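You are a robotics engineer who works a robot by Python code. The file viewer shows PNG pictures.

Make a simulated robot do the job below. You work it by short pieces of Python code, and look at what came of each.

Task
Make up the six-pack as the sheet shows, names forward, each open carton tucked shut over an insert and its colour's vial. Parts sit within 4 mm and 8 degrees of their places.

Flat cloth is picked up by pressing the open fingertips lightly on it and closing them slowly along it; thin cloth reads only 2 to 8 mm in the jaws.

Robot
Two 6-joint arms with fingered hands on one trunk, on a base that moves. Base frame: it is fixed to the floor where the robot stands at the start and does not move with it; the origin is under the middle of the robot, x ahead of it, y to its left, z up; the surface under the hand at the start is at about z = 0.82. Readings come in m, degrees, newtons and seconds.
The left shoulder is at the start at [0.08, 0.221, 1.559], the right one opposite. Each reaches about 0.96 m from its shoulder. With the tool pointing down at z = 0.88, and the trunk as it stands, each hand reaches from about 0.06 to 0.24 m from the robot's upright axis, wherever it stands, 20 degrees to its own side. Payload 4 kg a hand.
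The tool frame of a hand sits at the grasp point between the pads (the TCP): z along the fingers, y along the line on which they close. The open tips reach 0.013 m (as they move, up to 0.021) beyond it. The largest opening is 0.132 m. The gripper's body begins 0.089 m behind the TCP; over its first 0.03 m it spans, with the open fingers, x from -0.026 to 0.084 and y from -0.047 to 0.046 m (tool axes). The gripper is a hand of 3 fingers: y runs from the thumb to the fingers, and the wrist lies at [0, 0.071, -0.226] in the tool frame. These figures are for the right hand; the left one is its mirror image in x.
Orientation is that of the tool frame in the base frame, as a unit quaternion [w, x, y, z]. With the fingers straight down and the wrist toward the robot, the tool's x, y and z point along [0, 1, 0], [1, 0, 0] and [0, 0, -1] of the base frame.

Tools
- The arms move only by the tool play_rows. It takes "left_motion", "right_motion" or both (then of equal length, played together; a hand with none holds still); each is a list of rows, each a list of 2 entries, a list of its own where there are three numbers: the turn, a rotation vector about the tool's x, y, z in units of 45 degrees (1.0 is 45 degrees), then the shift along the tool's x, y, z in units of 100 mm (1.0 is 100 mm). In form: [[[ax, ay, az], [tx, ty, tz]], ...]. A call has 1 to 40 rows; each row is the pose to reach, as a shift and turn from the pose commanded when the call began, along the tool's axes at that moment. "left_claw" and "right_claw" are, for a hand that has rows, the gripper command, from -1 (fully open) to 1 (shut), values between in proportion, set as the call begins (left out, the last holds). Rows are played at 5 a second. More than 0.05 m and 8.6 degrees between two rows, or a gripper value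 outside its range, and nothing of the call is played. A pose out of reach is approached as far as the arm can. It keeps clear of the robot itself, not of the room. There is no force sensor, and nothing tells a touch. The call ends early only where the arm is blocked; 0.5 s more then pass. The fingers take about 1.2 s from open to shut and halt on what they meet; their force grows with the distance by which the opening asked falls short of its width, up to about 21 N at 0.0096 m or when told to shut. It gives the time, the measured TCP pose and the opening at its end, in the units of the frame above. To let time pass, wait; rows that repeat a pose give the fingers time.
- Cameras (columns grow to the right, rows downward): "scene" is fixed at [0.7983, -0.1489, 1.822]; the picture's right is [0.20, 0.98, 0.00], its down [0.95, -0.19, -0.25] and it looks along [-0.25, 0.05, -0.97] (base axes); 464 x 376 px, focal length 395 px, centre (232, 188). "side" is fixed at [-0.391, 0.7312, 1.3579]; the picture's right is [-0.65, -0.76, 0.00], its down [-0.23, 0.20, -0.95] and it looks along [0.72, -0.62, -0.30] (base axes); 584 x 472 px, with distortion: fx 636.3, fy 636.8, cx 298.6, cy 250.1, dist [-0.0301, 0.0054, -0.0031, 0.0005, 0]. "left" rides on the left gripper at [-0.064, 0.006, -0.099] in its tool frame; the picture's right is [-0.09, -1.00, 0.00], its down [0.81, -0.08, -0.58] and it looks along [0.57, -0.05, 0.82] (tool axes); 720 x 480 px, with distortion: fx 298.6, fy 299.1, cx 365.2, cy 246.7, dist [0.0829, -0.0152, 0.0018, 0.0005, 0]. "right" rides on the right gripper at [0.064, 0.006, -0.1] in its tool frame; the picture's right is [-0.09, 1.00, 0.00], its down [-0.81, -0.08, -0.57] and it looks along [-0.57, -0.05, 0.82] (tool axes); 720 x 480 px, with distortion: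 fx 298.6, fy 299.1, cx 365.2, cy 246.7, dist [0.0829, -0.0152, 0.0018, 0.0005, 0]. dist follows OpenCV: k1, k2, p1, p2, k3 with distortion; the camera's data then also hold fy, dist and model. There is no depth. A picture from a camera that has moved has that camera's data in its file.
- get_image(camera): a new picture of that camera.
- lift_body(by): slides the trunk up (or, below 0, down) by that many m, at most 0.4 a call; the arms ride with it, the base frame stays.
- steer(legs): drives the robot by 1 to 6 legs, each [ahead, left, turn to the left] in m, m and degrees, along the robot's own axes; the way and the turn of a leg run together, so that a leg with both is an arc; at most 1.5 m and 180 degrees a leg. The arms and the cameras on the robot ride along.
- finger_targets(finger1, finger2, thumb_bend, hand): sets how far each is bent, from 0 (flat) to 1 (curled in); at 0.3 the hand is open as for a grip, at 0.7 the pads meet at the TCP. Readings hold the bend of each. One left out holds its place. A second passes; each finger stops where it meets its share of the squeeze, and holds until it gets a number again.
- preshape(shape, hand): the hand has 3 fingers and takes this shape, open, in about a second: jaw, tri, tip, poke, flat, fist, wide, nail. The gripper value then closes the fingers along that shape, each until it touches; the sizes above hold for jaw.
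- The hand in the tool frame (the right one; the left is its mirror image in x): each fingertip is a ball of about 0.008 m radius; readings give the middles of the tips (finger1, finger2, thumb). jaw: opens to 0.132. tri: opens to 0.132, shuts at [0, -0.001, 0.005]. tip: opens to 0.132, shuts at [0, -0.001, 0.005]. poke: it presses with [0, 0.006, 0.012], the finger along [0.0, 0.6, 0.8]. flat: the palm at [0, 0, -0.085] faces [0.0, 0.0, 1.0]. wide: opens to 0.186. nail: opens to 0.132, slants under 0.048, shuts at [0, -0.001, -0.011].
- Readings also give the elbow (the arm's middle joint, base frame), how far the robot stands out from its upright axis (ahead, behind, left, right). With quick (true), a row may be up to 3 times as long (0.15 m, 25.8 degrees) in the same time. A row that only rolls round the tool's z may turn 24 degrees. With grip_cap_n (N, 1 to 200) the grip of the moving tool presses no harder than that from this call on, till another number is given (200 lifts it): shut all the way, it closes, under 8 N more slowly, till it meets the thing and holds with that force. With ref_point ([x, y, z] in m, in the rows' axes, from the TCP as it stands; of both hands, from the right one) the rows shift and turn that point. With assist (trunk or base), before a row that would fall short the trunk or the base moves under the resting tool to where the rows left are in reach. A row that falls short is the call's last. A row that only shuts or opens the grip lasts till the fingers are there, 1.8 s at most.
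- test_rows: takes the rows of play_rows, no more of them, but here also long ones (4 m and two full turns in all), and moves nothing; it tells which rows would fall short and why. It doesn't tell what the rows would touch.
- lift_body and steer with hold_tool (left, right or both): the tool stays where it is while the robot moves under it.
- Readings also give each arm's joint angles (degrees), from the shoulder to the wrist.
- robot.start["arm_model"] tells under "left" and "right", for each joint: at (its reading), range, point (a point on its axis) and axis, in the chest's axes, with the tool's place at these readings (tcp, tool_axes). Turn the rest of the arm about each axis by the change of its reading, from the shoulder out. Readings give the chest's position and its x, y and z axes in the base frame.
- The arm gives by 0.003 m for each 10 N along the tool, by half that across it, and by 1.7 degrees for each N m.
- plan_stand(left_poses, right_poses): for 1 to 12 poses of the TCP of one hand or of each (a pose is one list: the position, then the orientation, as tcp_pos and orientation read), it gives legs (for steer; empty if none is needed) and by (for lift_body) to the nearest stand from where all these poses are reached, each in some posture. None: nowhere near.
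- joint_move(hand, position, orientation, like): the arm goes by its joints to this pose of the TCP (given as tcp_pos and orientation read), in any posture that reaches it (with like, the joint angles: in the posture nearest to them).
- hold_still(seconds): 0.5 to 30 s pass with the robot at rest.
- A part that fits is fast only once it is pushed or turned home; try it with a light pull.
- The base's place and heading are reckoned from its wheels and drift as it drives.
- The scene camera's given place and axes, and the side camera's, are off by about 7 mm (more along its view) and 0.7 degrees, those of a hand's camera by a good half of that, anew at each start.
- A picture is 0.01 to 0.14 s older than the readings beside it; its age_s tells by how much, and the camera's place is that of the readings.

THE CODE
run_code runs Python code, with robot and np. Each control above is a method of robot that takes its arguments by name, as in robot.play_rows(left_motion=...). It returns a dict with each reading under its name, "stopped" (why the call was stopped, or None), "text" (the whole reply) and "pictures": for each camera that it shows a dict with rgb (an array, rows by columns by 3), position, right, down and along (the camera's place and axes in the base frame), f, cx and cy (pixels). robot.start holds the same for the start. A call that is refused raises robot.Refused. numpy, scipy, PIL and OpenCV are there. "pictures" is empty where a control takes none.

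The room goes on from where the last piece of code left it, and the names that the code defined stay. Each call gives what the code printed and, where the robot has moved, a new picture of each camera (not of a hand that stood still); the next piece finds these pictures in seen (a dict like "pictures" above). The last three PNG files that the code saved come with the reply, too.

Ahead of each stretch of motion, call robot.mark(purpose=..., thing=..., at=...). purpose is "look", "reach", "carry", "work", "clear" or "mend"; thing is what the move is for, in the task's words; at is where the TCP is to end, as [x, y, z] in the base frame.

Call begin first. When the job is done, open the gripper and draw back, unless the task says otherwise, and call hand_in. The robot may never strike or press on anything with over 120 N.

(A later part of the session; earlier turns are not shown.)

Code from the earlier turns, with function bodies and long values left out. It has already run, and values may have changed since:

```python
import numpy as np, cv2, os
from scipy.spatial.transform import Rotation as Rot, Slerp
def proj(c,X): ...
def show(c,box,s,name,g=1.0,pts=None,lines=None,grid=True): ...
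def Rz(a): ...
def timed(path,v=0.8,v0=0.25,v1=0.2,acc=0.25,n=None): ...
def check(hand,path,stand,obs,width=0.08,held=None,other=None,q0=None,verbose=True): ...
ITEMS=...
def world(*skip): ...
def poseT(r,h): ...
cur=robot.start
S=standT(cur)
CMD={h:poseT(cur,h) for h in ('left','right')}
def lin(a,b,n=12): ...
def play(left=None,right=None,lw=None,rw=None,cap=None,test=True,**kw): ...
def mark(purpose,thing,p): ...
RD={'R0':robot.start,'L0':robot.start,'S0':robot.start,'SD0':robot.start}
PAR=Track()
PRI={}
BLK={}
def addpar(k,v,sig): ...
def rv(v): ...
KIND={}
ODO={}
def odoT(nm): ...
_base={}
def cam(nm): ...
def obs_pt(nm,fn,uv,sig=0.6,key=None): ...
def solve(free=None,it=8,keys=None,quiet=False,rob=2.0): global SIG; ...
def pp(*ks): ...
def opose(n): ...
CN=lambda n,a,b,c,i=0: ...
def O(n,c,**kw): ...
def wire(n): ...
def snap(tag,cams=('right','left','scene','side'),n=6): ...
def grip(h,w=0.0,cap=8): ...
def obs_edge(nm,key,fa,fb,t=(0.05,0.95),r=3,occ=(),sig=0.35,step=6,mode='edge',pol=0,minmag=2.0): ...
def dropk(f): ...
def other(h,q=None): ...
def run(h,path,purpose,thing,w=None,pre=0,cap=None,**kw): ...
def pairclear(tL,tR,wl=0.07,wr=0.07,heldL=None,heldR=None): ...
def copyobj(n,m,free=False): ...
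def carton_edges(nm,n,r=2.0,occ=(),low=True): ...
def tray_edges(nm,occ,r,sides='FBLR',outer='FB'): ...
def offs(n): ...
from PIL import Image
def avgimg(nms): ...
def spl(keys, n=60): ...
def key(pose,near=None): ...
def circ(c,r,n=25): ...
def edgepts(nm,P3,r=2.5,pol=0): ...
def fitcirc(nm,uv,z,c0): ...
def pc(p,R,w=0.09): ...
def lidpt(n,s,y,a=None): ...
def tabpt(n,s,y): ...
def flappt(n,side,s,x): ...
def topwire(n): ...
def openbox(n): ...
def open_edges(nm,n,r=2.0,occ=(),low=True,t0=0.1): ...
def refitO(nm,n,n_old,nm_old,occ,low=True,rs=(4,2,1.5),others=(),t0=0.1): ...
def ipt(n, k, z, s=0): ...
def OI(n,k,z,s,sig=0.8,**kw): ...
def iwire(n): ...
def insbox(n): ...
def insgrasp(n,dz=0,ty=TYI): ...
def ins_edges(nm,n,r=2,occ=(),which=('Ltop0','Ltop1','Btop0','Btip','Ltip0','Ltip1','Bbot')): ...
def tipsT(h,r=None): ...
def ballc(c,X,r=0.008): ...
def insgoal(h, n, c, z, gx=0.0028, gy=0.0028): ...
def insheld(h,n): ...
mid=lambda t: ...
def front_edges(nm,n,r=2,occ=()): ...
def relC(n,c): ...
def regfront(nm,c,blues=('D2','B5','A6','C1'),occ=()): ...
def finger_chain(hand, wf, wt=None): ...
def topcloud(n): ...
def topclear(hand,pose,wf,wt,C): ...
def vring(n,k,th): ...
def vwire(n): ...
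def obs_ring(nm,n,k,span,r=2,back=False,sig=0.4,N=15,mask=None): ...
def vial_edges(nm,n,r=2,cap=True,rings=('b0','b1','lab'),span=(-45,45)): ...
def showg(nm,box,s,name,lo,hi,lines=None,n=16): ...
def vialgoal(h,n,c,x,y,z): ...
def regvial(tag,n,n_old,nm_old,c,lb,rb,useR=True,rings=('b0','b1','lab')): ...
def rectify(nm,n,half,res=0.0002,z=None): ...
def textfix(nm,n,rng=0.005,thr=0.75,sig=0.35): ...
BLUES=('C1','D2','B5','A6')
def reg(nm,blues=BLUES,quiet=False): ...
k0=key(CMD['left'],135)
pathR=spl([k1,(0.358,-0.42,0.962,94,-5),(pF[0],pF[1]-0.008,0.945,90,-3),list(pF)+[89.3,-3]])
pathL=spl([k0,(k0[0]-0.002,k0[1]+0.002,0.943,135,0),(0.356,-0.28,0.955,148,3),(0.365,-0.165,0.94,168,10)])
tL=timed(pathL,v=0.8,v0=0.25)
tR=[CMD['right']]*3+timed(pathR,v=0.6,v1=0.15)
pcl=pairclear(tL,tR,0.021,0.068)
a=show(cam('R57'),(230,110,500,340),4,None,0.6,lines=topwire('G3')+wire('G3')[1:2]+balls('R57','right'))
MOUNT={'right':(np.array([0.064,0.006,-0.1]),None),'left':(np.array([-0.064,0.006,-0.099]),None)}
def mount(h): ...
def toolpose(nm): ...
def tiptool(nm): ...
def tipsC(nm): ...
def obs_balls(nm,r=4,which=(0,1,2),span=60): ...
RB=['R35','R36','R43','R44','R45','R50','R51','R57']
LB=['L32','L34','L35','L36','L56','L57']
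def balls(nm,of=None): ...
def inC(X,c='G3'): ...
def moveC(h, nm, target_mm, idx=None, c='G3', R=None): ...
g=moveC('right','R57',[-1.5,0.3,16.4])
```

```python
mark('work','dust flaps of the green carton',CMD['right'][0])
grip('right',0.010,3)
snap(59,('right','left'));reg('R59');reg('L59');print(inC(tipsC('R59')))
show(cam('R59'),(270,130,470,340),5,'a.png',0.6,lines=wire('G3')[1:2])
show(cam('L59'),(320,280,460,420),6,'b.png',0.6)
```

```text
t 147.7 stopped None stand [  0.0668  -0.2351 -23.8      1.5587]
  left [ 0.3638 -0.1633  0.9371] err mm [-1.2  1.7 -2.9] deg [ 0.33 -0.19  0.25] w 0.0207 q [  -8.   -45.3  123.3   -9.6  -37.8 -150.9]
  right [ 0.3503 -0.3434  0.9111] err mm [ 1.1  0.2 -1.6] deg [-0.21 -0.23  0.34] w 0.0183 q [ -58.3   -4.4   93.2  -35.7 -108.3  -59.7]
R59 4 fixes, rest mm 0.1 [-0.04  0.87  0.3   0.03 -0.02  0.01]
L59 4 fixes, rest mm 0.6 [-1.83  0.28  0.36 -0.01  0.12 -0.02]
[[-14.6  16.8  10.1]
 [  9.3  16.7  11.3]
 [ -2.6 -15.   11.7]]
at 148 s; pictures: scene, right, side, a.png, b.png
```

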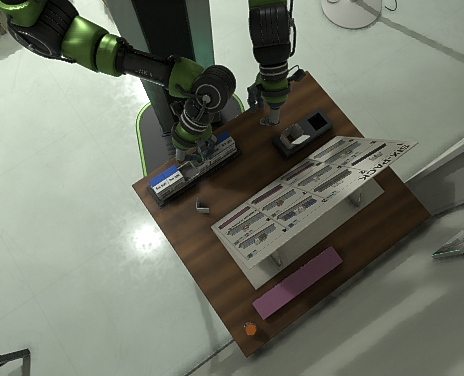

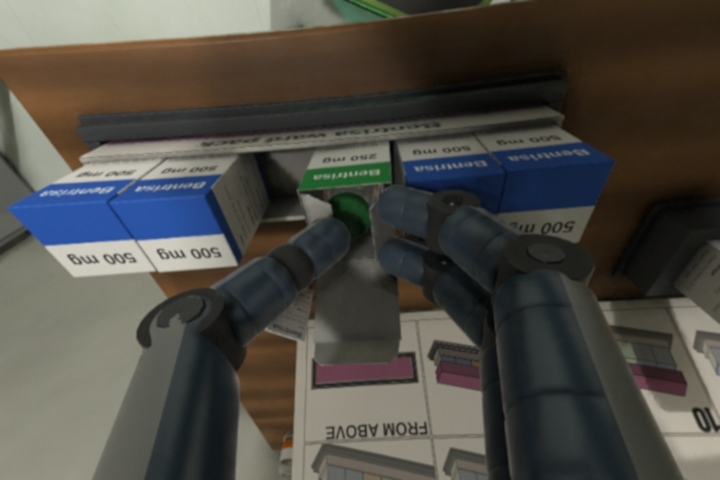

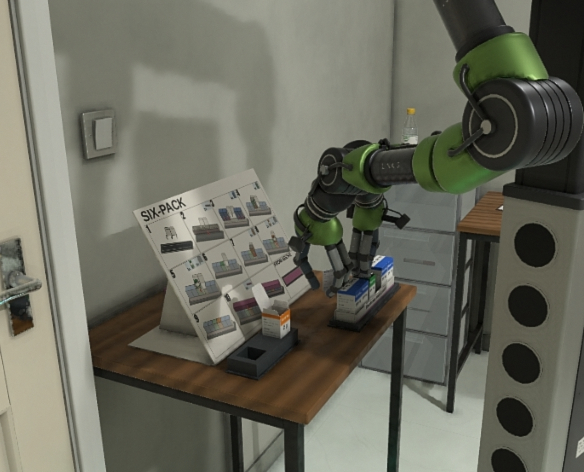

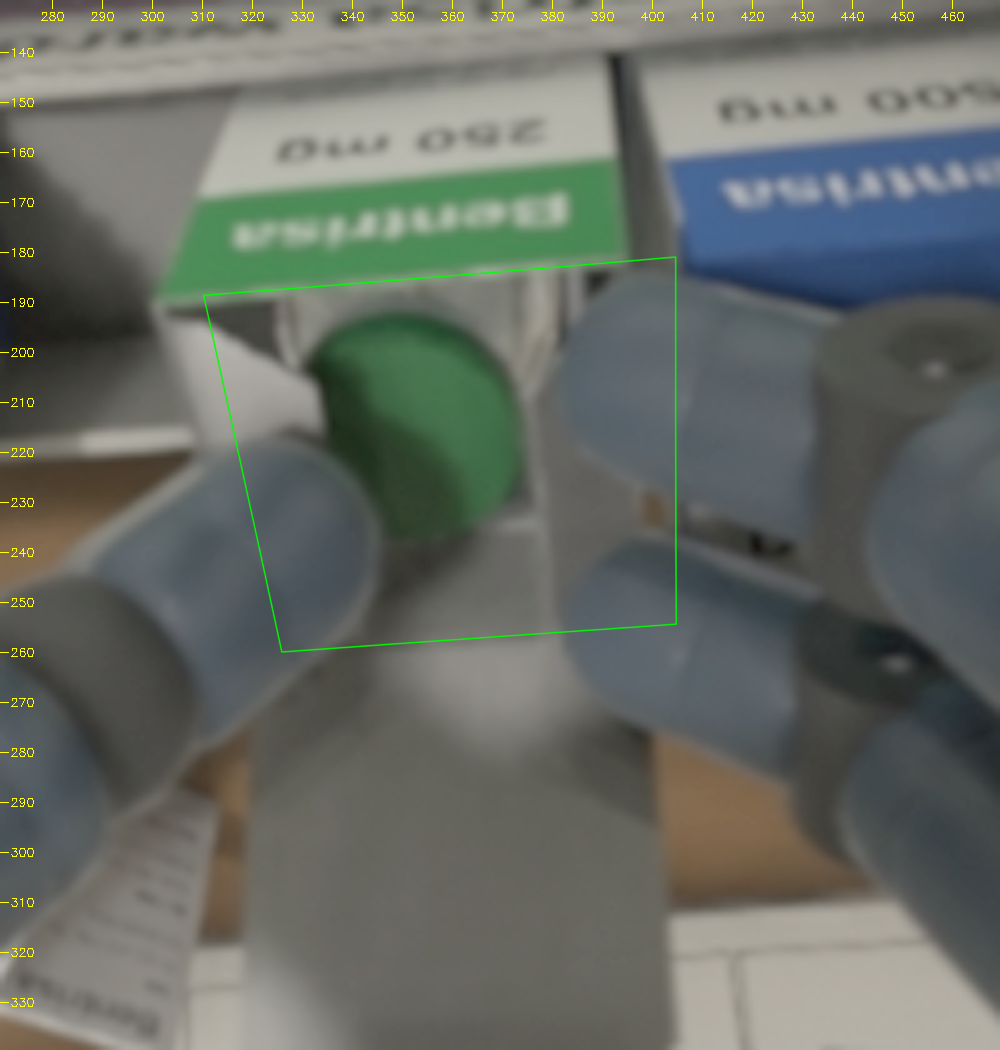

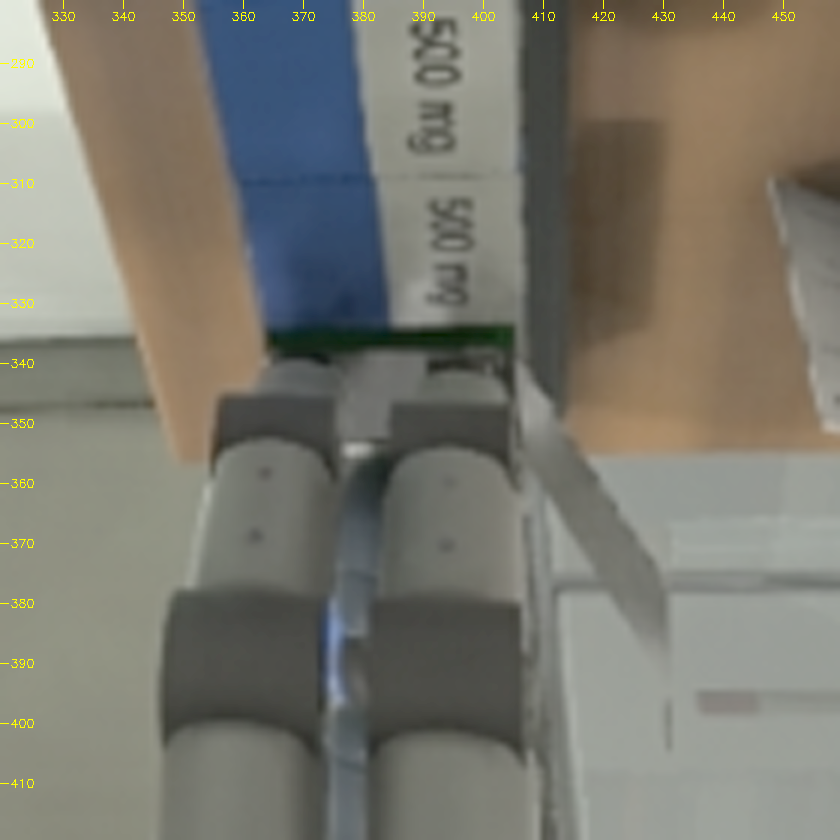

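```python
g1=(CMD['right'][0]+[0.0005,0.0035,-0.001],CMD['right'][1]);g2=(CMD['right'][0]+[0.001,0.0035,-0.0032],CMD['right'][1])
play(right=lin(CMD['right'],g1,3)[1:]+lin(g1,g2,3)[1:])
snap(60,('right','left'));reg('R60');reg('L60');print(inC(tipsC('R60')))
show(cam('R60'),(270,130,470,340),5,'a.png',0.6,lines=wire('G3')[1:2])
show(cam('L60'),(320,280,460,420),6,'b.png',0.6)
```

```text
t 149.3 stopped None stand [  0.0668  -0.2351 -23.8      1.5587]
  left [ 0.3638 -0.1633  0.9371] err mm [-1.2  1.7 -2.9] deg [ 0.33 -0.19  0.25] w 0.0207 q [  -8.   -45.3  123.3   -9.6  -37.8 -150.9]
  right [ 0.3512 -0.3414  0.91  ] err mm [ 1.  -1.3  0.5] deg [-0.21 -0.23  0.34] w 0.0087 q [ -58.6   -4.    92.5  -35.5 -108.3  -59.3]
R60 5 fixes, rest mm 0.0 [-0.12  0.81 -0.18  0.03  0.01  0.04]
L60 3 fixes, rest mm 0.4 [-1.83  0.27  0.24  0.    0.12 -0.02]
[[-13.4  14.9   8.3]
 [ 10.6  14.3   9.4]
 [ -1.4  -8.4   9.8]]
at 149 s; pictures: scene, right, side, a.png, b.png
```

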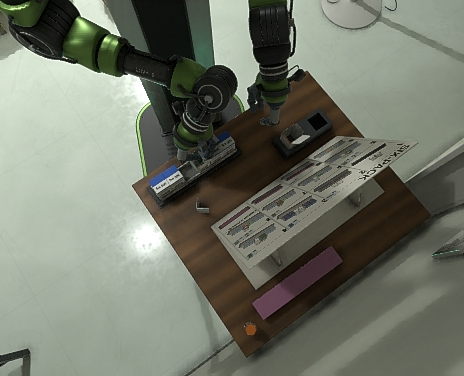

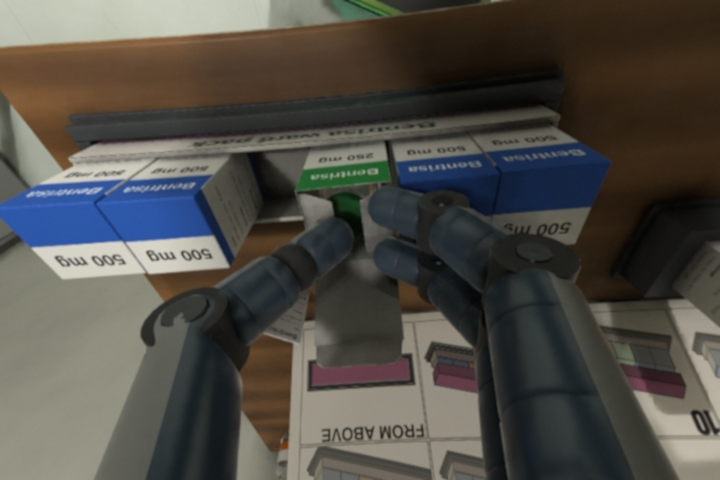

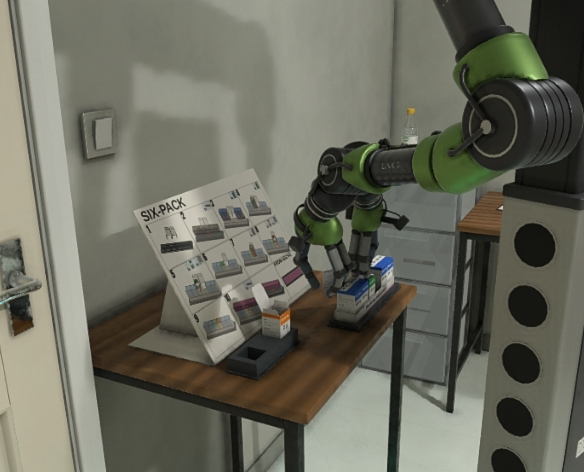

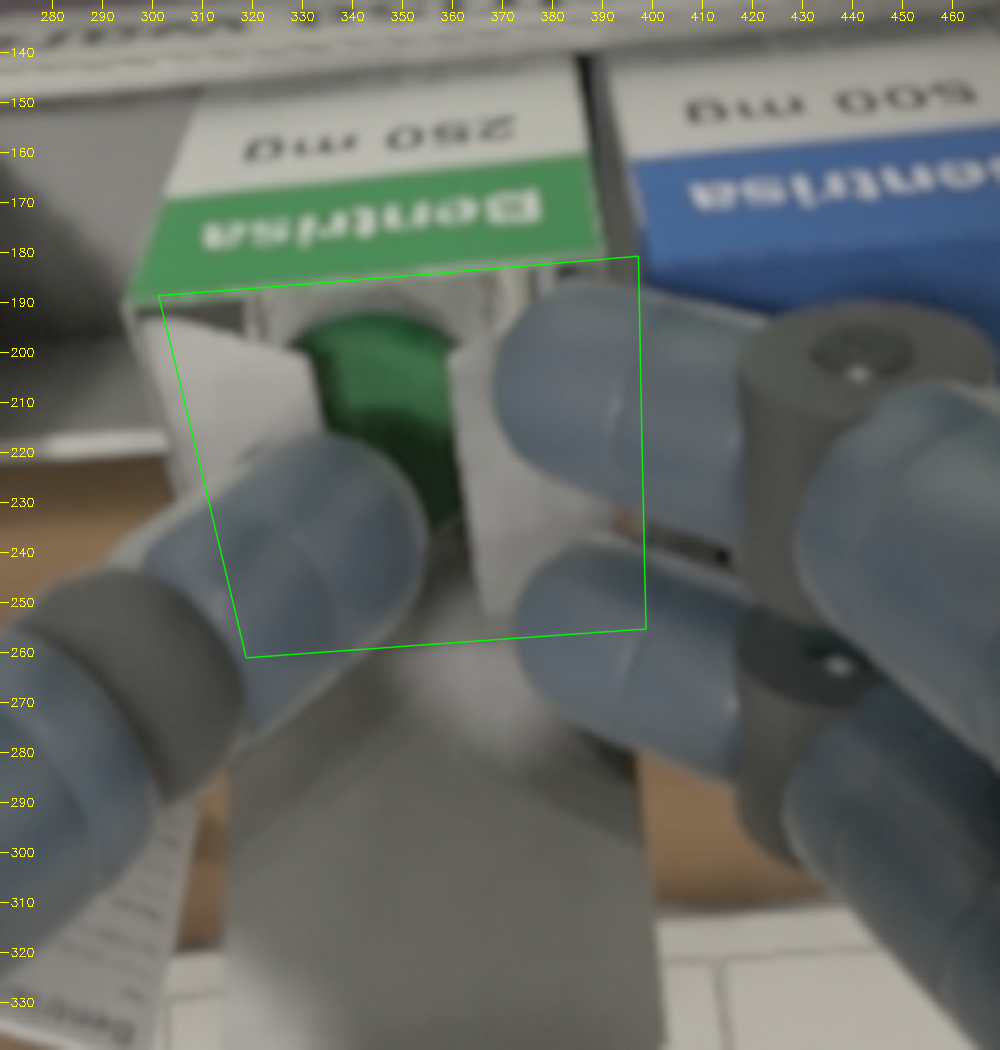

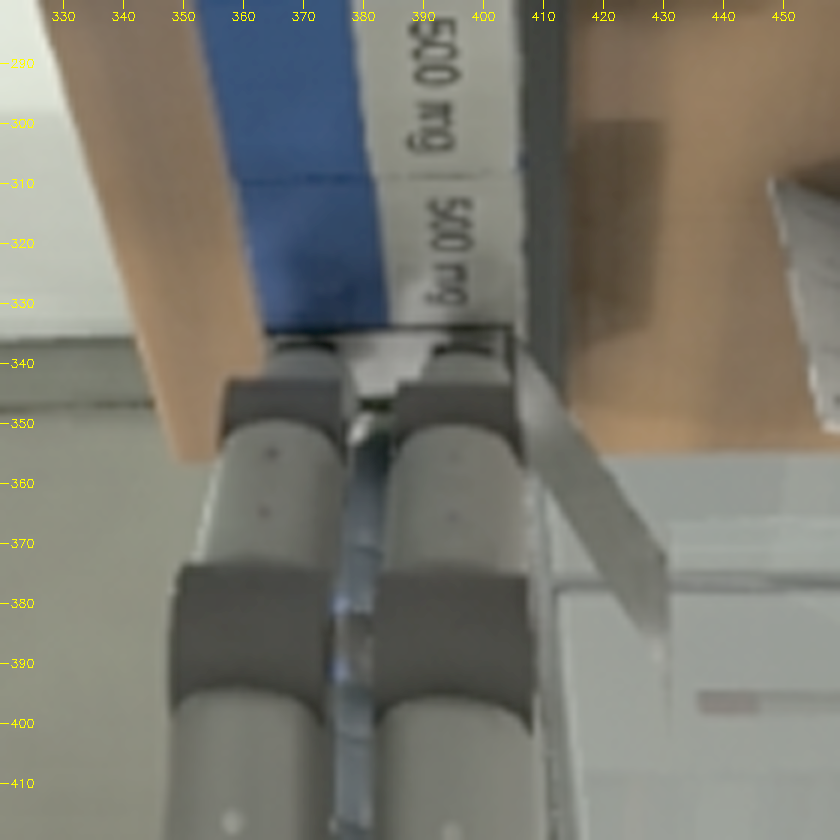

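```python
O('G3',(-1,-1,1),R60=(294,190));O('G3',(-1,1,1),R60=(390,179.5));PRI['o_G3'][0][:]=PAR['o_G3'];PRI['o_G3'][1][:4]=[0.001,0.004,1e-8,3]
solve(free=['o_G3'],keys=lambda k:k[0]=='R60');pc0,Rc0=opose('G3');print(offs('G3')*1000,PAR['o_G3'])
PAR['a_G3'][:]=[117,27,25,25];ITEMS.update(openbox('G3'))
def cp(x,y,h,c='G3',yawc=-0.9): p,R=opose(c);return p+Rz(yawc)@[x/1000,y/1000,0.0668+h/1000]
k0=key(CMD['right'],90)
pT=cp(53+20,0.5,44.5+5.2)
keys=[k0,(k0[0]-0.001,k0[1],0.93,92,-3),(k0[0]+0.008,k0[1]-0.003,0.964,112,-2),(0.405,-0.347,0.968,160,0),(pT[0]+0.001,pT[1],0.956,177,0),list(pT)+[179.1,0]]
path=spl(keys);check('right',path,S,world(),0.024,other=other('right'))
C=topcloud('G3');print([min(topclear('right',g,0.02,0.02,C).values()) for g in path[::4]])
run('right',path,'reach','tab of the green carton',v=0.9,v0=0.15,v1=0.15)
snap(61,('right','left','scene'));reg('R61');reg('L61');print(inC(tipsC('R61')))
show(cam('R61'),(300,100,560,380),4,'a.png',0.6,lines=wire('G3')[1:2]+topwire('G3'))
show(cam('L61'),(340,280,480,440),6,'b.png',0.6,lines=topwire('G3'))
```

```text
cost 0 blocks 2 bad []
[ 0.1896 17.8154  3.0472] [ 0.352  -0.3469  0.0083  0.7636  0.      0.    ]
right len 10.6 qmin [ -59.  -10.   93.  -40. -110. -153.] qmax [-46.  -5. 108. -17. -58. -59.] near {'B5': (0.03, 0, 23), 'C1': (0.022, 0, 13), 'D2': (-0.001, 0, 14), 'G3_body': (-0.001, 0, 24), 'G3_flaps': (-0.011, 0, 24), 'G3_lid': (0.003, 59, 14)}
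[-1.8, 15.1, 21.1, 24.1, 22.3, 18.8, 15.8, 14.4, 15.6, 17.8, 16.0, 15.0, 14.3, 12.8, 12.8]
t 153.4 stopped None stand [  0.0668  -0.2351 -23.8      1.5587]
  left [ 0.3639 -0.1634  0.9371] err mm [-1.1  1.6 -2.9] deg [ 0.33 -0.19  0.25] w 0.0207 q [  -8.   -45.3  123.3   -9.6  -37.8 -150.9]
  right [ 0.4263 -0.3487  0.9457] err mm [ 1.2 -1.2  0. ] deg [-0.12  0.19  0.  ] w 0.0087 q [ -45.9   -7.8  102.3  -17.1  -58.2 -152.9]
R61 0 fixes, rest mm None [0. 0. 0. 0. 0. 0.]
L61 6 fixes, rest mm 1.9 [-1.83  0.78  0.88 -0.1   0.11  0.  ]
[[ 60.6 -14.9  44.4]
 [ 60.8   9.1  44.3]
 [ 87.1  -3.8  45.3]]
at 153 s; pictures: scene, right, side, a.png, b.png
```

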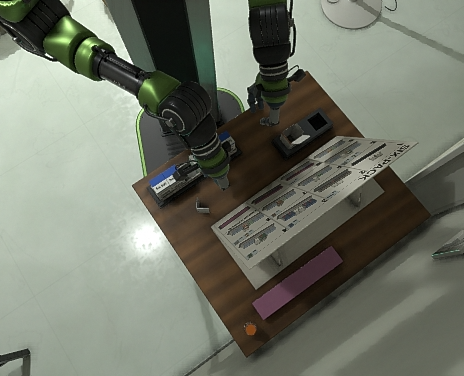

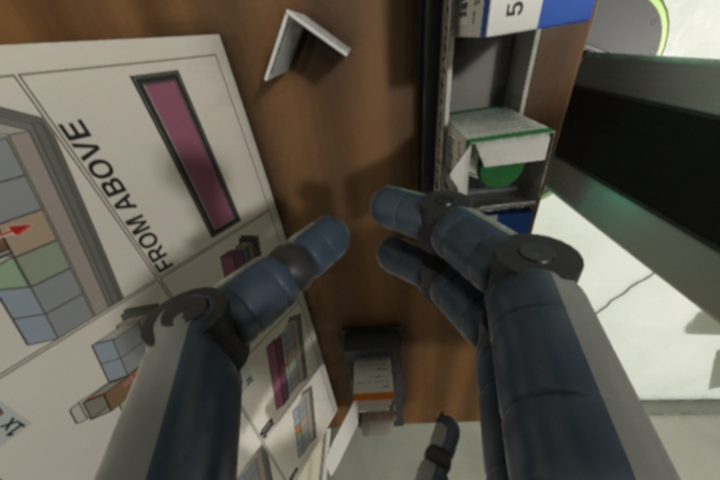

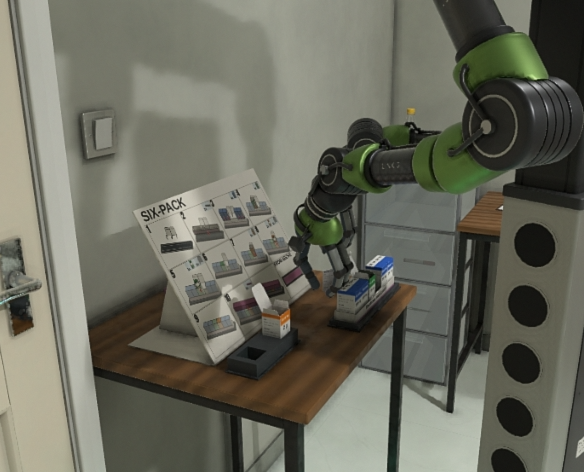

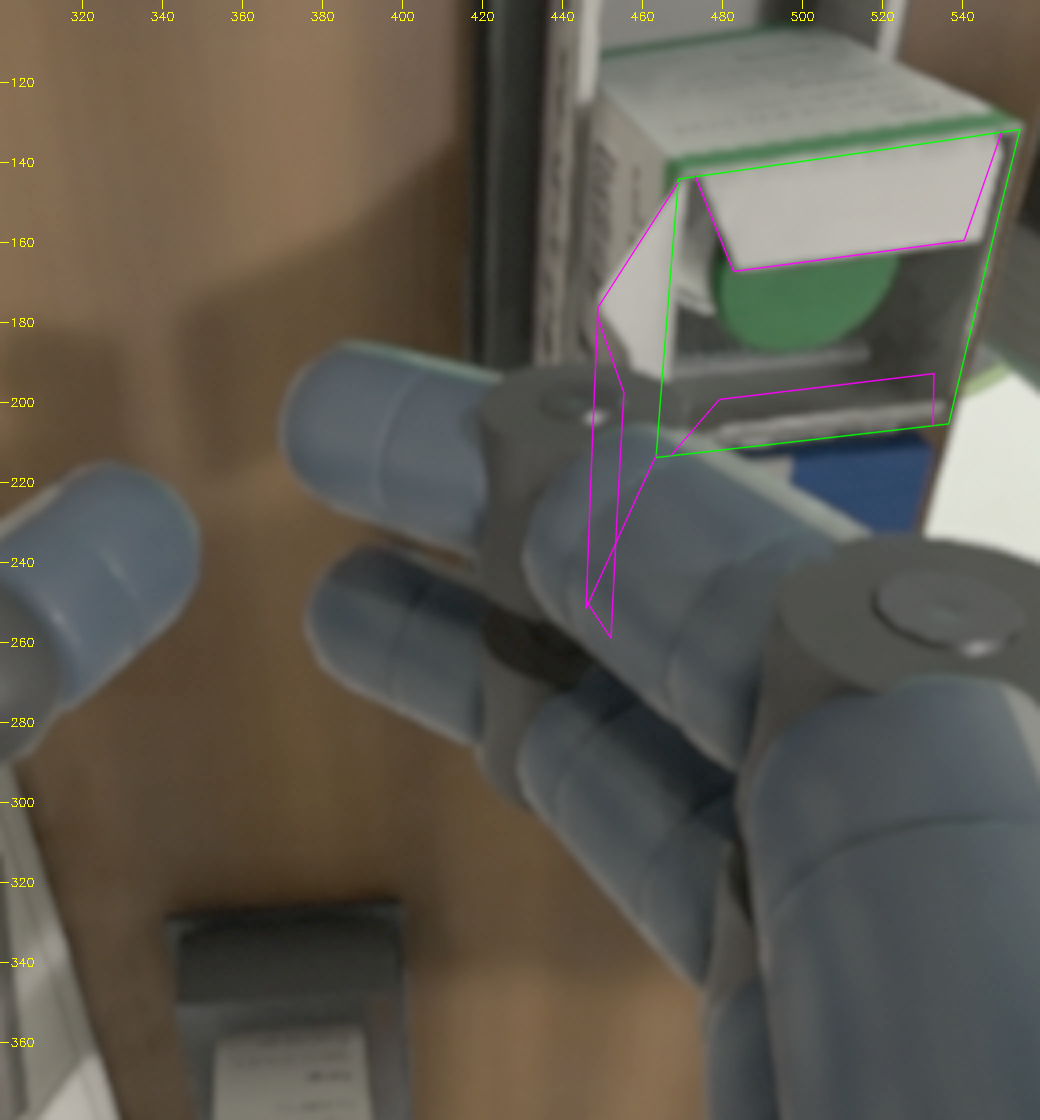

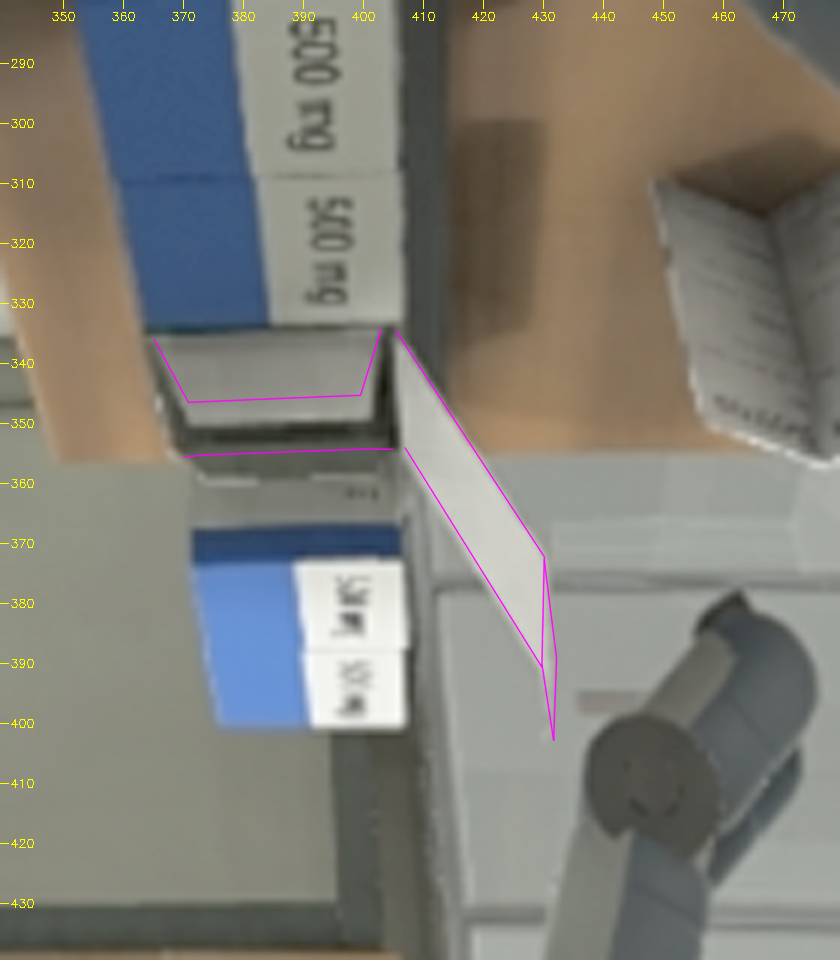

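```python
addpar('flap',[0.0185,0.012,0.0145,-0.013],[0.0004,0.001,0.002,0.002])
def flapc(n,an,side,j):
    a=np.radians(PAR[an][2 if side>0 else 3]);p,R=opose(n);y0,s,xb,xf=PAR['flap']
    return p+R@np.array([xb if j>0 else xf,side*(y0-s*np.cos(a)),0.0668+s*np.sin(a)])
def OF(n,an,side,j,**kw):
    for nm,uv in kw.items(): obs_pt(nm,lambda:flapc(n,an,side,j),uv,0.7,key=(nm,an,side,j))
def snapobj(n,src,sig=(0.001,0.003,1e-8,2)): copyobj(n,src);PRI['o_'+n][1][:4]=sig
dropk(lambda k:k[0] in('R57','R60','R50') and (k[1]=='G3' or (isinstance(k[1],tuple) and k[1][0]=='G3')))
for t in (50,57,61): snapobj('g%d'%t,'G3');addpar('a_g%d'%t,[117,27,110,110] if t<60 else [117,27,45,45],30)
O('g57',(-1,-1,1),R57=(315.6,165));O('g57',(-1,1,1),R57=(400.3,157.8));O('g57',(1,-1,1),R57=(328.6,234.7));O('g57',(1,1,1),R57=(402,229.3))
O('g50',(-1,-1,1),R50=(265.8,170.5));O('g50',(-1,1,1),R50=(358,162.3));O('g50',(1,1,1),R50=(364.3,235))
O('g61',(1,-1,1),R61=(466.5,144));O('g61',(-1,-1,1),R61=(555.3,130.7));O('g61',(1,1,1),L61=(405.7,334.5));O('g61',(-1,1,1),L61=(363.5,335.5))
OF('g57','a_g57',-1,-1,R57=(303.5,192));OF('g57','a_g57',-1,1,R57=(315.6,241));OF('g57','a_g57',1,-1,R57=(413.3,181));OF('g57','a_g57',1,1,R57=(413,233.5))
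OF('g50','a_g50',-1,-1,R50=(256.7,201.5));OF('g50','a_g50',1,-1,R50=(372.3,190));OF('g50','a_g50',1,1,R50=(374,241))
OF('g61','a_g61',-1,1,R61=(482.7,167),L61=(403,358.5));OF('g61','a_g61',-1,-1,R61=(545,159.5),L61=(373,360));OF('g61','a_g61',1,-1,R61=(536,201),L61=(371,350.6));OF('g61','a_g61',1,1,L61=(401.7,349.3))
dropk(lambda k:k[0]=='L61' and isinstance(k[1],tuple) and k[1][0] in('B5','A6'))
PRI['n_R61'][1][:3]=0.0008;tray_edges('R61',['g61','B5','A6','D2','C1'],3);carton_edges('R61','B5',3,occ=['T'],low=False)
solve(free=['flap','n_R61','n_L61']+[x%t for t in (50,57,61) for x in ('o_g%d','a_g%d')],keys=lambda k:k[0] in('R50','R57','R61','L61') and k[1][0]!='ball' and k[1]!='IG')
pp('flap','a_g50','a_g57','a_g61','n_R61','n_L61');print(offs('g61')*1000,PAR['o_g61'])
print(inC(tipsC('R61'),'g61'))
```

```text
Traceback (most recent call last):
  File "code32", line 76, in rect_edges
    obs_edge(nm,(n,s_,z,inset),f(a,b),f(c,d),**kw)
    ~~~~~~~~^^^^^^^^^^^^^^^^^^^^^^^^^^^^^^^^^^^^^^
  File "code32", line 31, in obs_edge
    ok=front&(uv[:,0]>3)&(uv[:,0]<W_-4)&(uv[:,1]>3)&(uv[:,1]<H_-4)&visible(nm,X,occ)
                                                                   ~~~~~~~^^^^^^^^^^
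  File "code32", line 19, in visible
    C,rr=robot_spheres(nm);s=np.clip((C-t)@D.T,0,L[None]);d=np.linalg.norm(t+s[:,:,None]*D[None]-C[:,None],axis=2)
         ~~~~~~~~~~~~~^^^^
  File "code32", line 10, in robot_spheres
    p,R=toolpose(nm,h);Ph,rh=hand_spheres(h,RD[nm][h+'_width'])
        ~~~~~~~~^^^^^^
TypeError: toolpose() takes 1 positional argument but 2 were given
at 153 s; pictures: none, as the robot has not moved
```

```python
_tp_cam=toolpose
def toolpose(nm,h=None):
    if h is None or h==KIND[nm]: return _tp_cam(nm)
    p,R=poseT(RD[nm],h)
    if ODO[nm]:
        Ro,to=odoT(nm);p=Ro@p+to;R=Ro@R
    return p,R
tray_edges('R61',['g61','B5','A6','D2','C1'],3);carton_edges('R61','B5',3,occ=['T'],low=False)
solve(free=['flap','n_R61','n_L61']+[x%t for t in (50,57,61) for x in ('o_g%d','a_g%d')],keys=lambda k:k[0] in('R50','R57','R61','L61') and k[1][0]!='ball' and k[1]!='IG')
pp('flap','a_g50','a_g57','a_g61','n_R61','n_L61');print(offs('g61')*1000,PAR['o_g61'])
print(inC(tipsC('R61'),'g61'))
```

```text
cost 56 blocks 37 bad [(('R61', 'g61', (1, -1, 1)), array([ 3.6, -0.9]))]
flap [ 0.0185  0.0125  0.0143 -0.0127] +- [0.0003 0.0002 0.0003 0.0002]
a_g50 [117.      27.     112.7705 107.3706] +- [30.     30.      2.3761  2.7709]
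a_g57 [117.      27.     112.25   115.2743] +- [30.     30.      2.4801  2.7926]
a_g61 [117.      27.      52.8477  45.4705] +- [30.     30.      2.2025  2.2312]
n_R61 [-0.0004  0.0003  0.0004 -0.0157 -0.1323 -0.0503] +- [0.0003 0.0003 0.0003 0.086  0.0641 0.0833]
n_L61 [-0.0018  0.0004  0.0005 -0.0104  0.1225 -0.0176] +- [0.0004 0.0004 0.0007 0.0858 0.0869 0.0957]
[ 0.3553 17.8028  3.0474] [ 0.3522 -0.3469  0.0083  0.7704  0.      0.    ]
[[ 60.6 -14.4  44.3]
 [ 60.8   9.6  44.1]
 [ 87.1  -3.4  45. ]]
at 153 s; pictures: none, as the robot has not moved
```

```python
copyobj('G3','g61');PRI['o_G3'][1][:4]=[0.001,0.003,1e-8,2];PAR['a_G3'][:]=PAR['a_g61'];pc0,Rc0=opose('G3');PAR['top'][2]=0.0125
def fingpath(h,nm,pts,idx=(0,1),c='G3',R=None):
    X=tipsC(nm)[list(idx)].mean(0);p,Rc=opose(c)
    return [(CMD[h][0]+(p+Rc@(np.array(q)/1000+[0,0,0.0668])-X),CMD[h][1] if R is None else R) for q in pts]
pts=[(55,-0.5,44),(49,0,44),(44,0,44),(39.5,0,43.9),(35.6,0,43.7)]
g=fingpath('right','R61',pts);mark('work','tab of the green carton',g[-1][0])
play(right=g)
snap(62,('right','left'));reg('L62',('C1','D2'))
def regtray(nm,occ,blues=('B5',)):
    PRI['n_'+nm][1][:3]=0.0008
    for rr_ in (4,2):
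        [textfix(nm,o) for o in BLUES];tray_edges(nm,list(occ)+list(BLUES),rr_)
        for o in blues: obs_edge(nm,(o,'ty',1),CN(o,-1,1,1),CN(o,1,1,1),r=rr_)
        solve(free=['n_'+nm],keys=lambda k:k[0]==nm,quiet=rr_>2)
regtray('R62',['G3']);print(inC(tipsC('R62')))
show(cam('R62'),(300,100,520,320),4.5,'a.png',0.6,lines=wire('G3')[1:2]+topwire('G3')[:2])
show(cam('L62'),(340,300,480,440),7,'b.png',0.6,lines=topwire('G3')[:2]+balls('L62','R62'))
```

```text
t 154.8 stopped None stand [  0.0668  -0.2351 -23.8      1.5587]
  left [ 0.3638 -0.1635  0.9372] err mm [-1.2  1.5 -2.8] deg [ 0.33 -0.19  0.25] w 0.0207 q [  -8.   -45.3  123.3   -9.6  -37.8 -150.9]
  right [ 0.4005 -0.3467  0.9451] err mm [ 0.6 -1.2 -0.1] deg [-0.12  0.19 -0.16] w 0.0087 q [ -48.   -11.2  105.4  -18.6  -58.4 -150.4]
L62 4 fixes, rest mm 0.4 [-1.81  0.38  0.34 -0.01  0.12 -0.02]
cost 15 blocks 5 bad []
[[ 35.8 -12.2  44.2]
 [ 36.   11.8  44.1]
 [ 62.3  -1.2  45.1]]
at 155 s; pictures: scene, right, side, a.png, b.png
```

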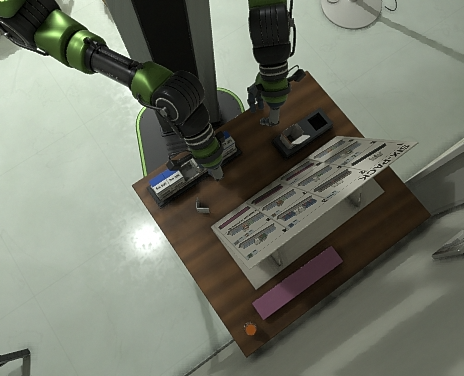

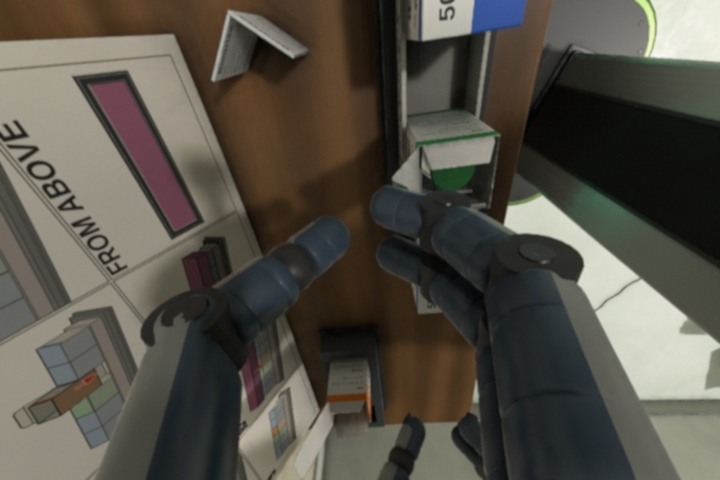

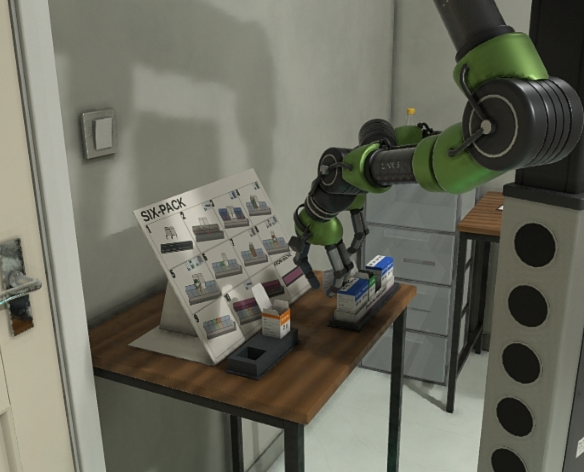

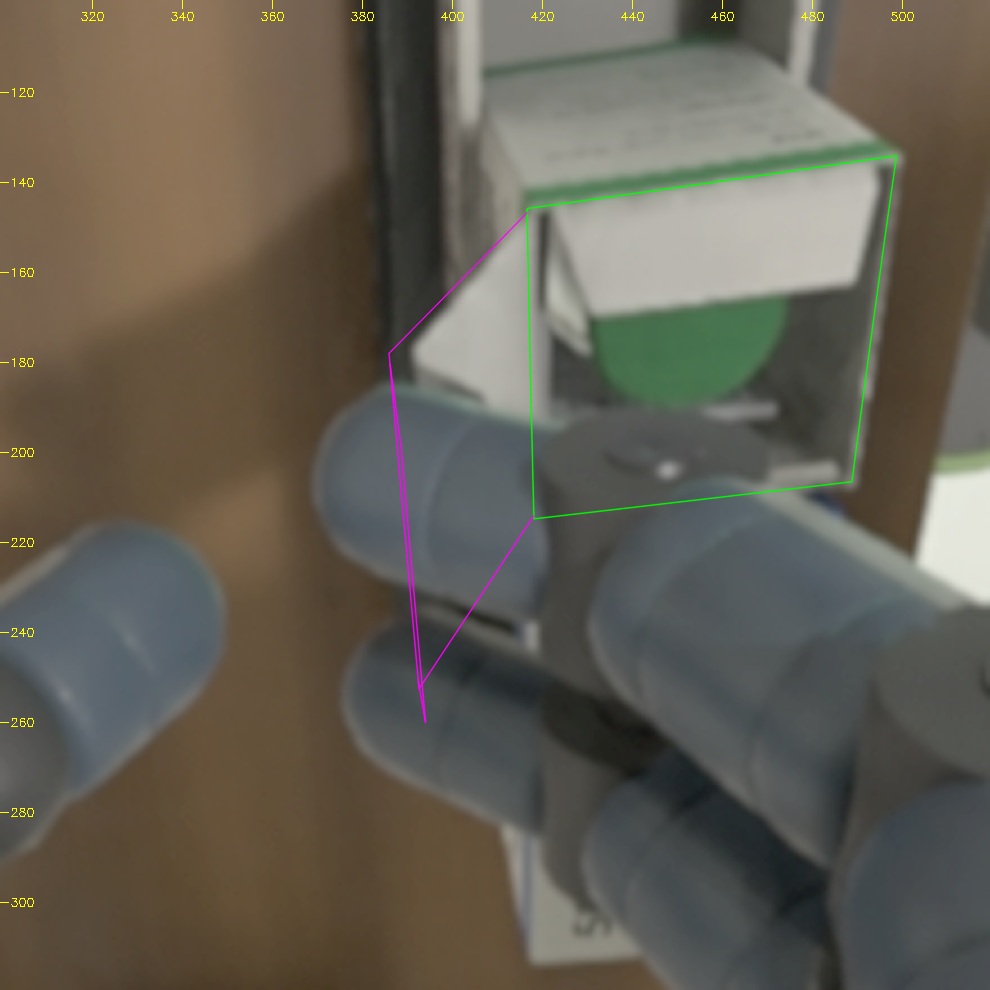

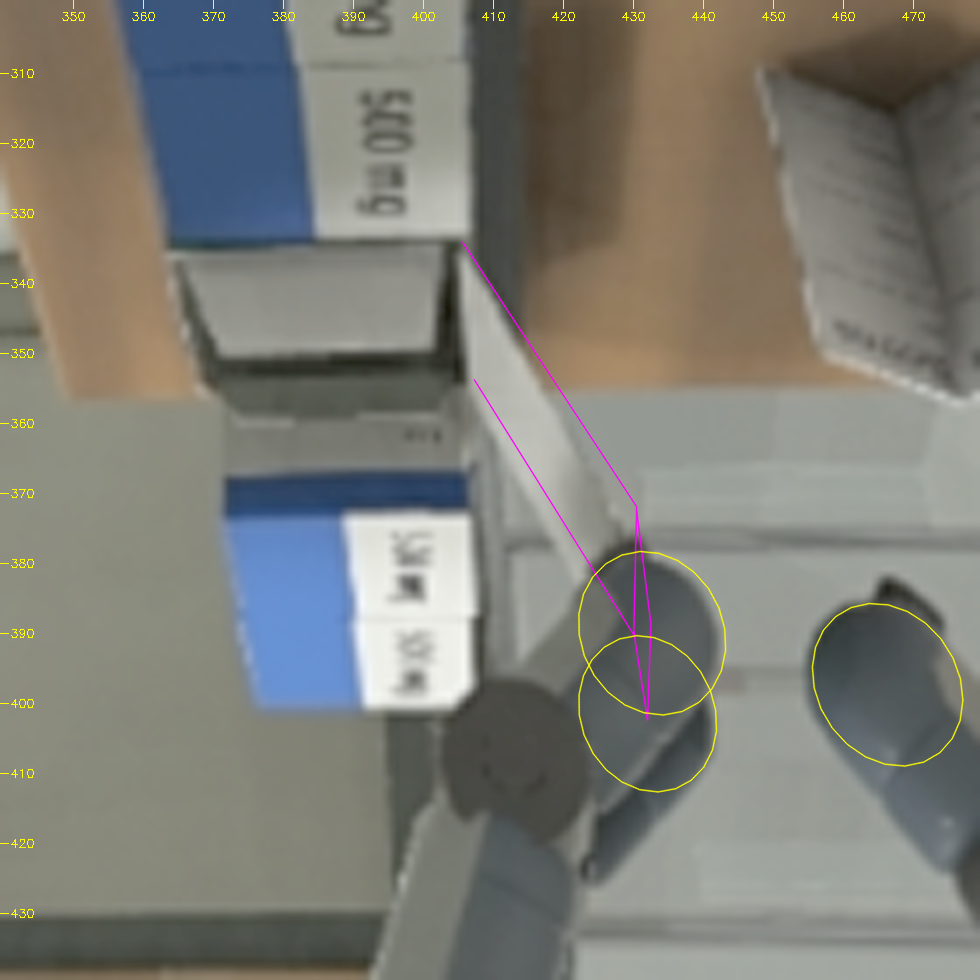

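```python
g=[(CMD['right'][0]+Rc0@[-d,0,-0.0003],CMD['right'][1]) for d in (0.002,0.006,0.010,0.013)]
play(right=g,rw=0.03,cap=3)
snap(63,('right','left'));reg('L63',('C1','D2'));regtray('R63',['G3']);print(inC(tipsC('R63')))
show(cam('R63'),(280,110,500,330),4.5,'a.png',0.6,lines=wire('G3')[1:2])
show(cam('L63'),(340,300,480,440),7,'b.png',0.6)
```

```text
t 155.9 stopped None stand [  0.0668  -0.2351 -23.8      1.5587]
  left [ 0.3638 -0.1635  0.9372] err mm [-1.2  1.5 -2.8] deg [ 0.33 -0.19  0.25] w 0.0207 q [  -8.   -45.3  123.3   -9.6  -37.9 -150.9]
  right [ 0.3883 -0.3476  0.9452] err mm [ 1.4 -2.   0.3] deg [-0.12  0.19 -0.16] w 0.0295 q [ -48.9  -12.9  107.   -19.2  -58.5 -149.4]
L63 4 fixes, rest mm 0.4 [-1.79  0.32  0.34 -0.01  0.12 -0.02]
cost 37 blocks 6 bad []
[[ 10.8 -11.9  43.8]
 [ 11.1  12.1  43.7]
 [ 59.3  -1.6  44.3]]
at 156 s; pictures: scene, right, side, a.png, b.png
```

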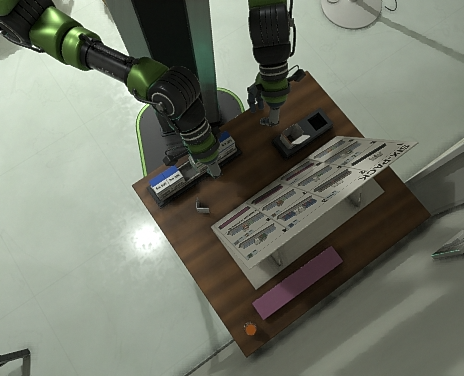

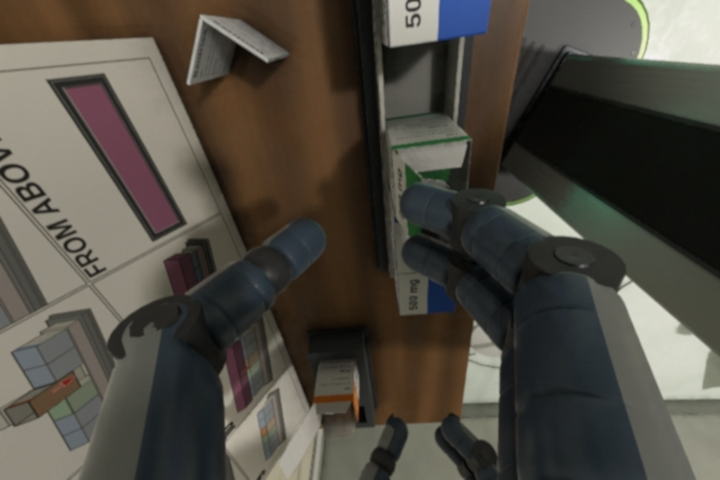

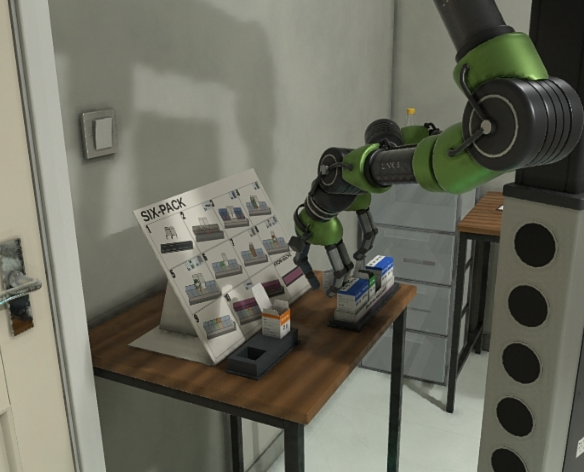

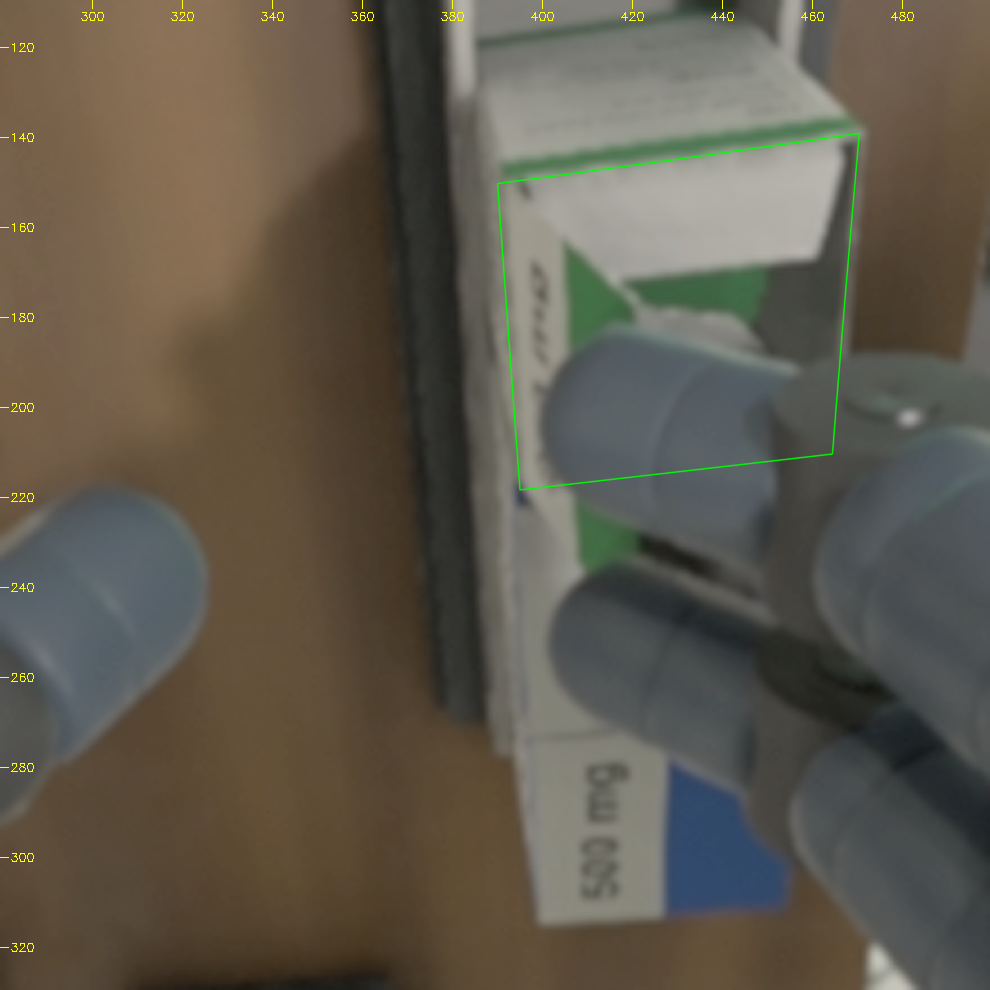

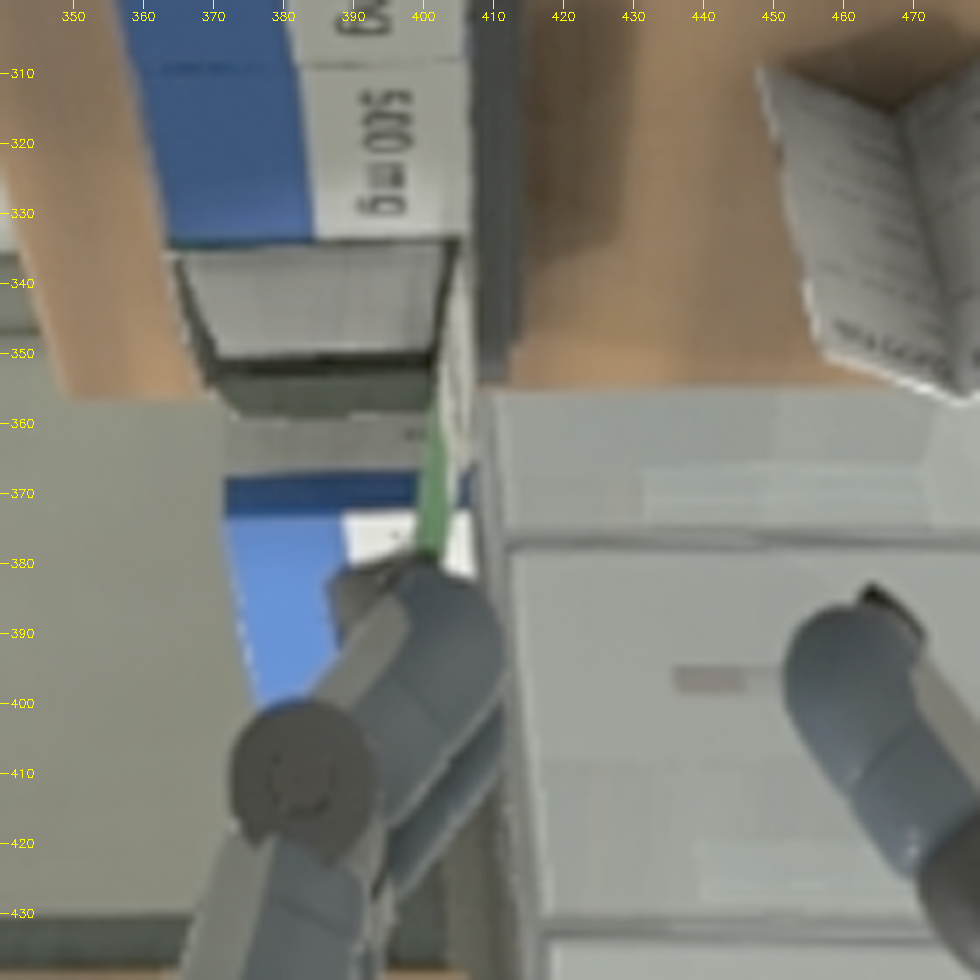

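```python
def fittop(n,obs,a0,sig=0.8):
    # obs: list of (picture, part, side, uv); parts: c crease end, k chamfer start, t tab tip
    PAR['a_'+n][:2]=a0;PRI['a_'+n][0][:2]=a0;keys=[]
    F={'c':lambda s:lidpt(n,PAR['top'][0],s*0.0185),'k':lambda s:tabpt(n,0.0078,s*0.0178),'t':lambda s:tabpt(n,PAR['top'][1],s*0.0142)}
    for nm,part,s,uv in obs: k=(nm,'top',part,s);keys.append(k);obs_pt(nm,lambda part=part,s=s:F[part](s),uv,sig,key=k)
    solve(free=['a_'+n],keys=lambda k:k in keys);print('lid, tab',PAR['a_'+n][:2].round(1),SIG['a_'+n][:2].round(1))
fittop('G3',[('R63','c',-1,(421,179)),('R63','k',-1,(441,180)),('R63','t',-1,(448,187)),('L63','c',1,(399.3,378.5)),('L63','k',1,(389,380)),('L63','t',1,(386.5,383.5))],[77,60])
g=[(CMD['right'][0]+Rc0@np.array(d)/1000,CMD['right'][1]) for d in ((0,0,3),(-1,0,7),(-4,0,10),(-9,0,11))]
play(right=g)
snap(64,('right','left'));reg('L64',('C1','D2'));regtray('R64',['G3']);print(inC(tipsC('R64')))
show(cam('R64'),(280,110,500,330),4.5,'a.png',0.6,lines=wire('G3')[1:2])
show(cam('L64'),(340,300,480,440),7,'b.png',0.6)
```

```text
cost 10 blocks 6 bad []
lid, tab [76.8 60.5] [0.3 2.3]
t 157.5 stopped None stand [  0.0668  -0.2351 -23.8      1.5587]
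  left [ 0.3638 -0.1635  0.9372] err mm [-1.2  1.5 -2.8] deg [ 0.33 -0.19  0.25] w 0.0207 q [  -8.   -45.3  123.3   -9.6  -37.8 -150.9]
  right [ 0.3806 -0.3462  0.9551] err mm [ 2.7 -0.4 -0.8] deg [-0.12  0.19 -0.16] w 0.0291 q [ -49.7  -14.   109.4  -19.4  -60.1 -149.1]
L64 4 fixes, rest mm 0.4 [-1.77  0.35  0.34 -0.01  0.12 -0.02]
cost 7 blocks 6 bad []
[[  4.5 -11.2  53.7]
 [  5.2  12.8  53.6]
 [ 52.2  -0.9  54.2]]
at 157 s; pictures: scene, right, side, a.png, b.png
```

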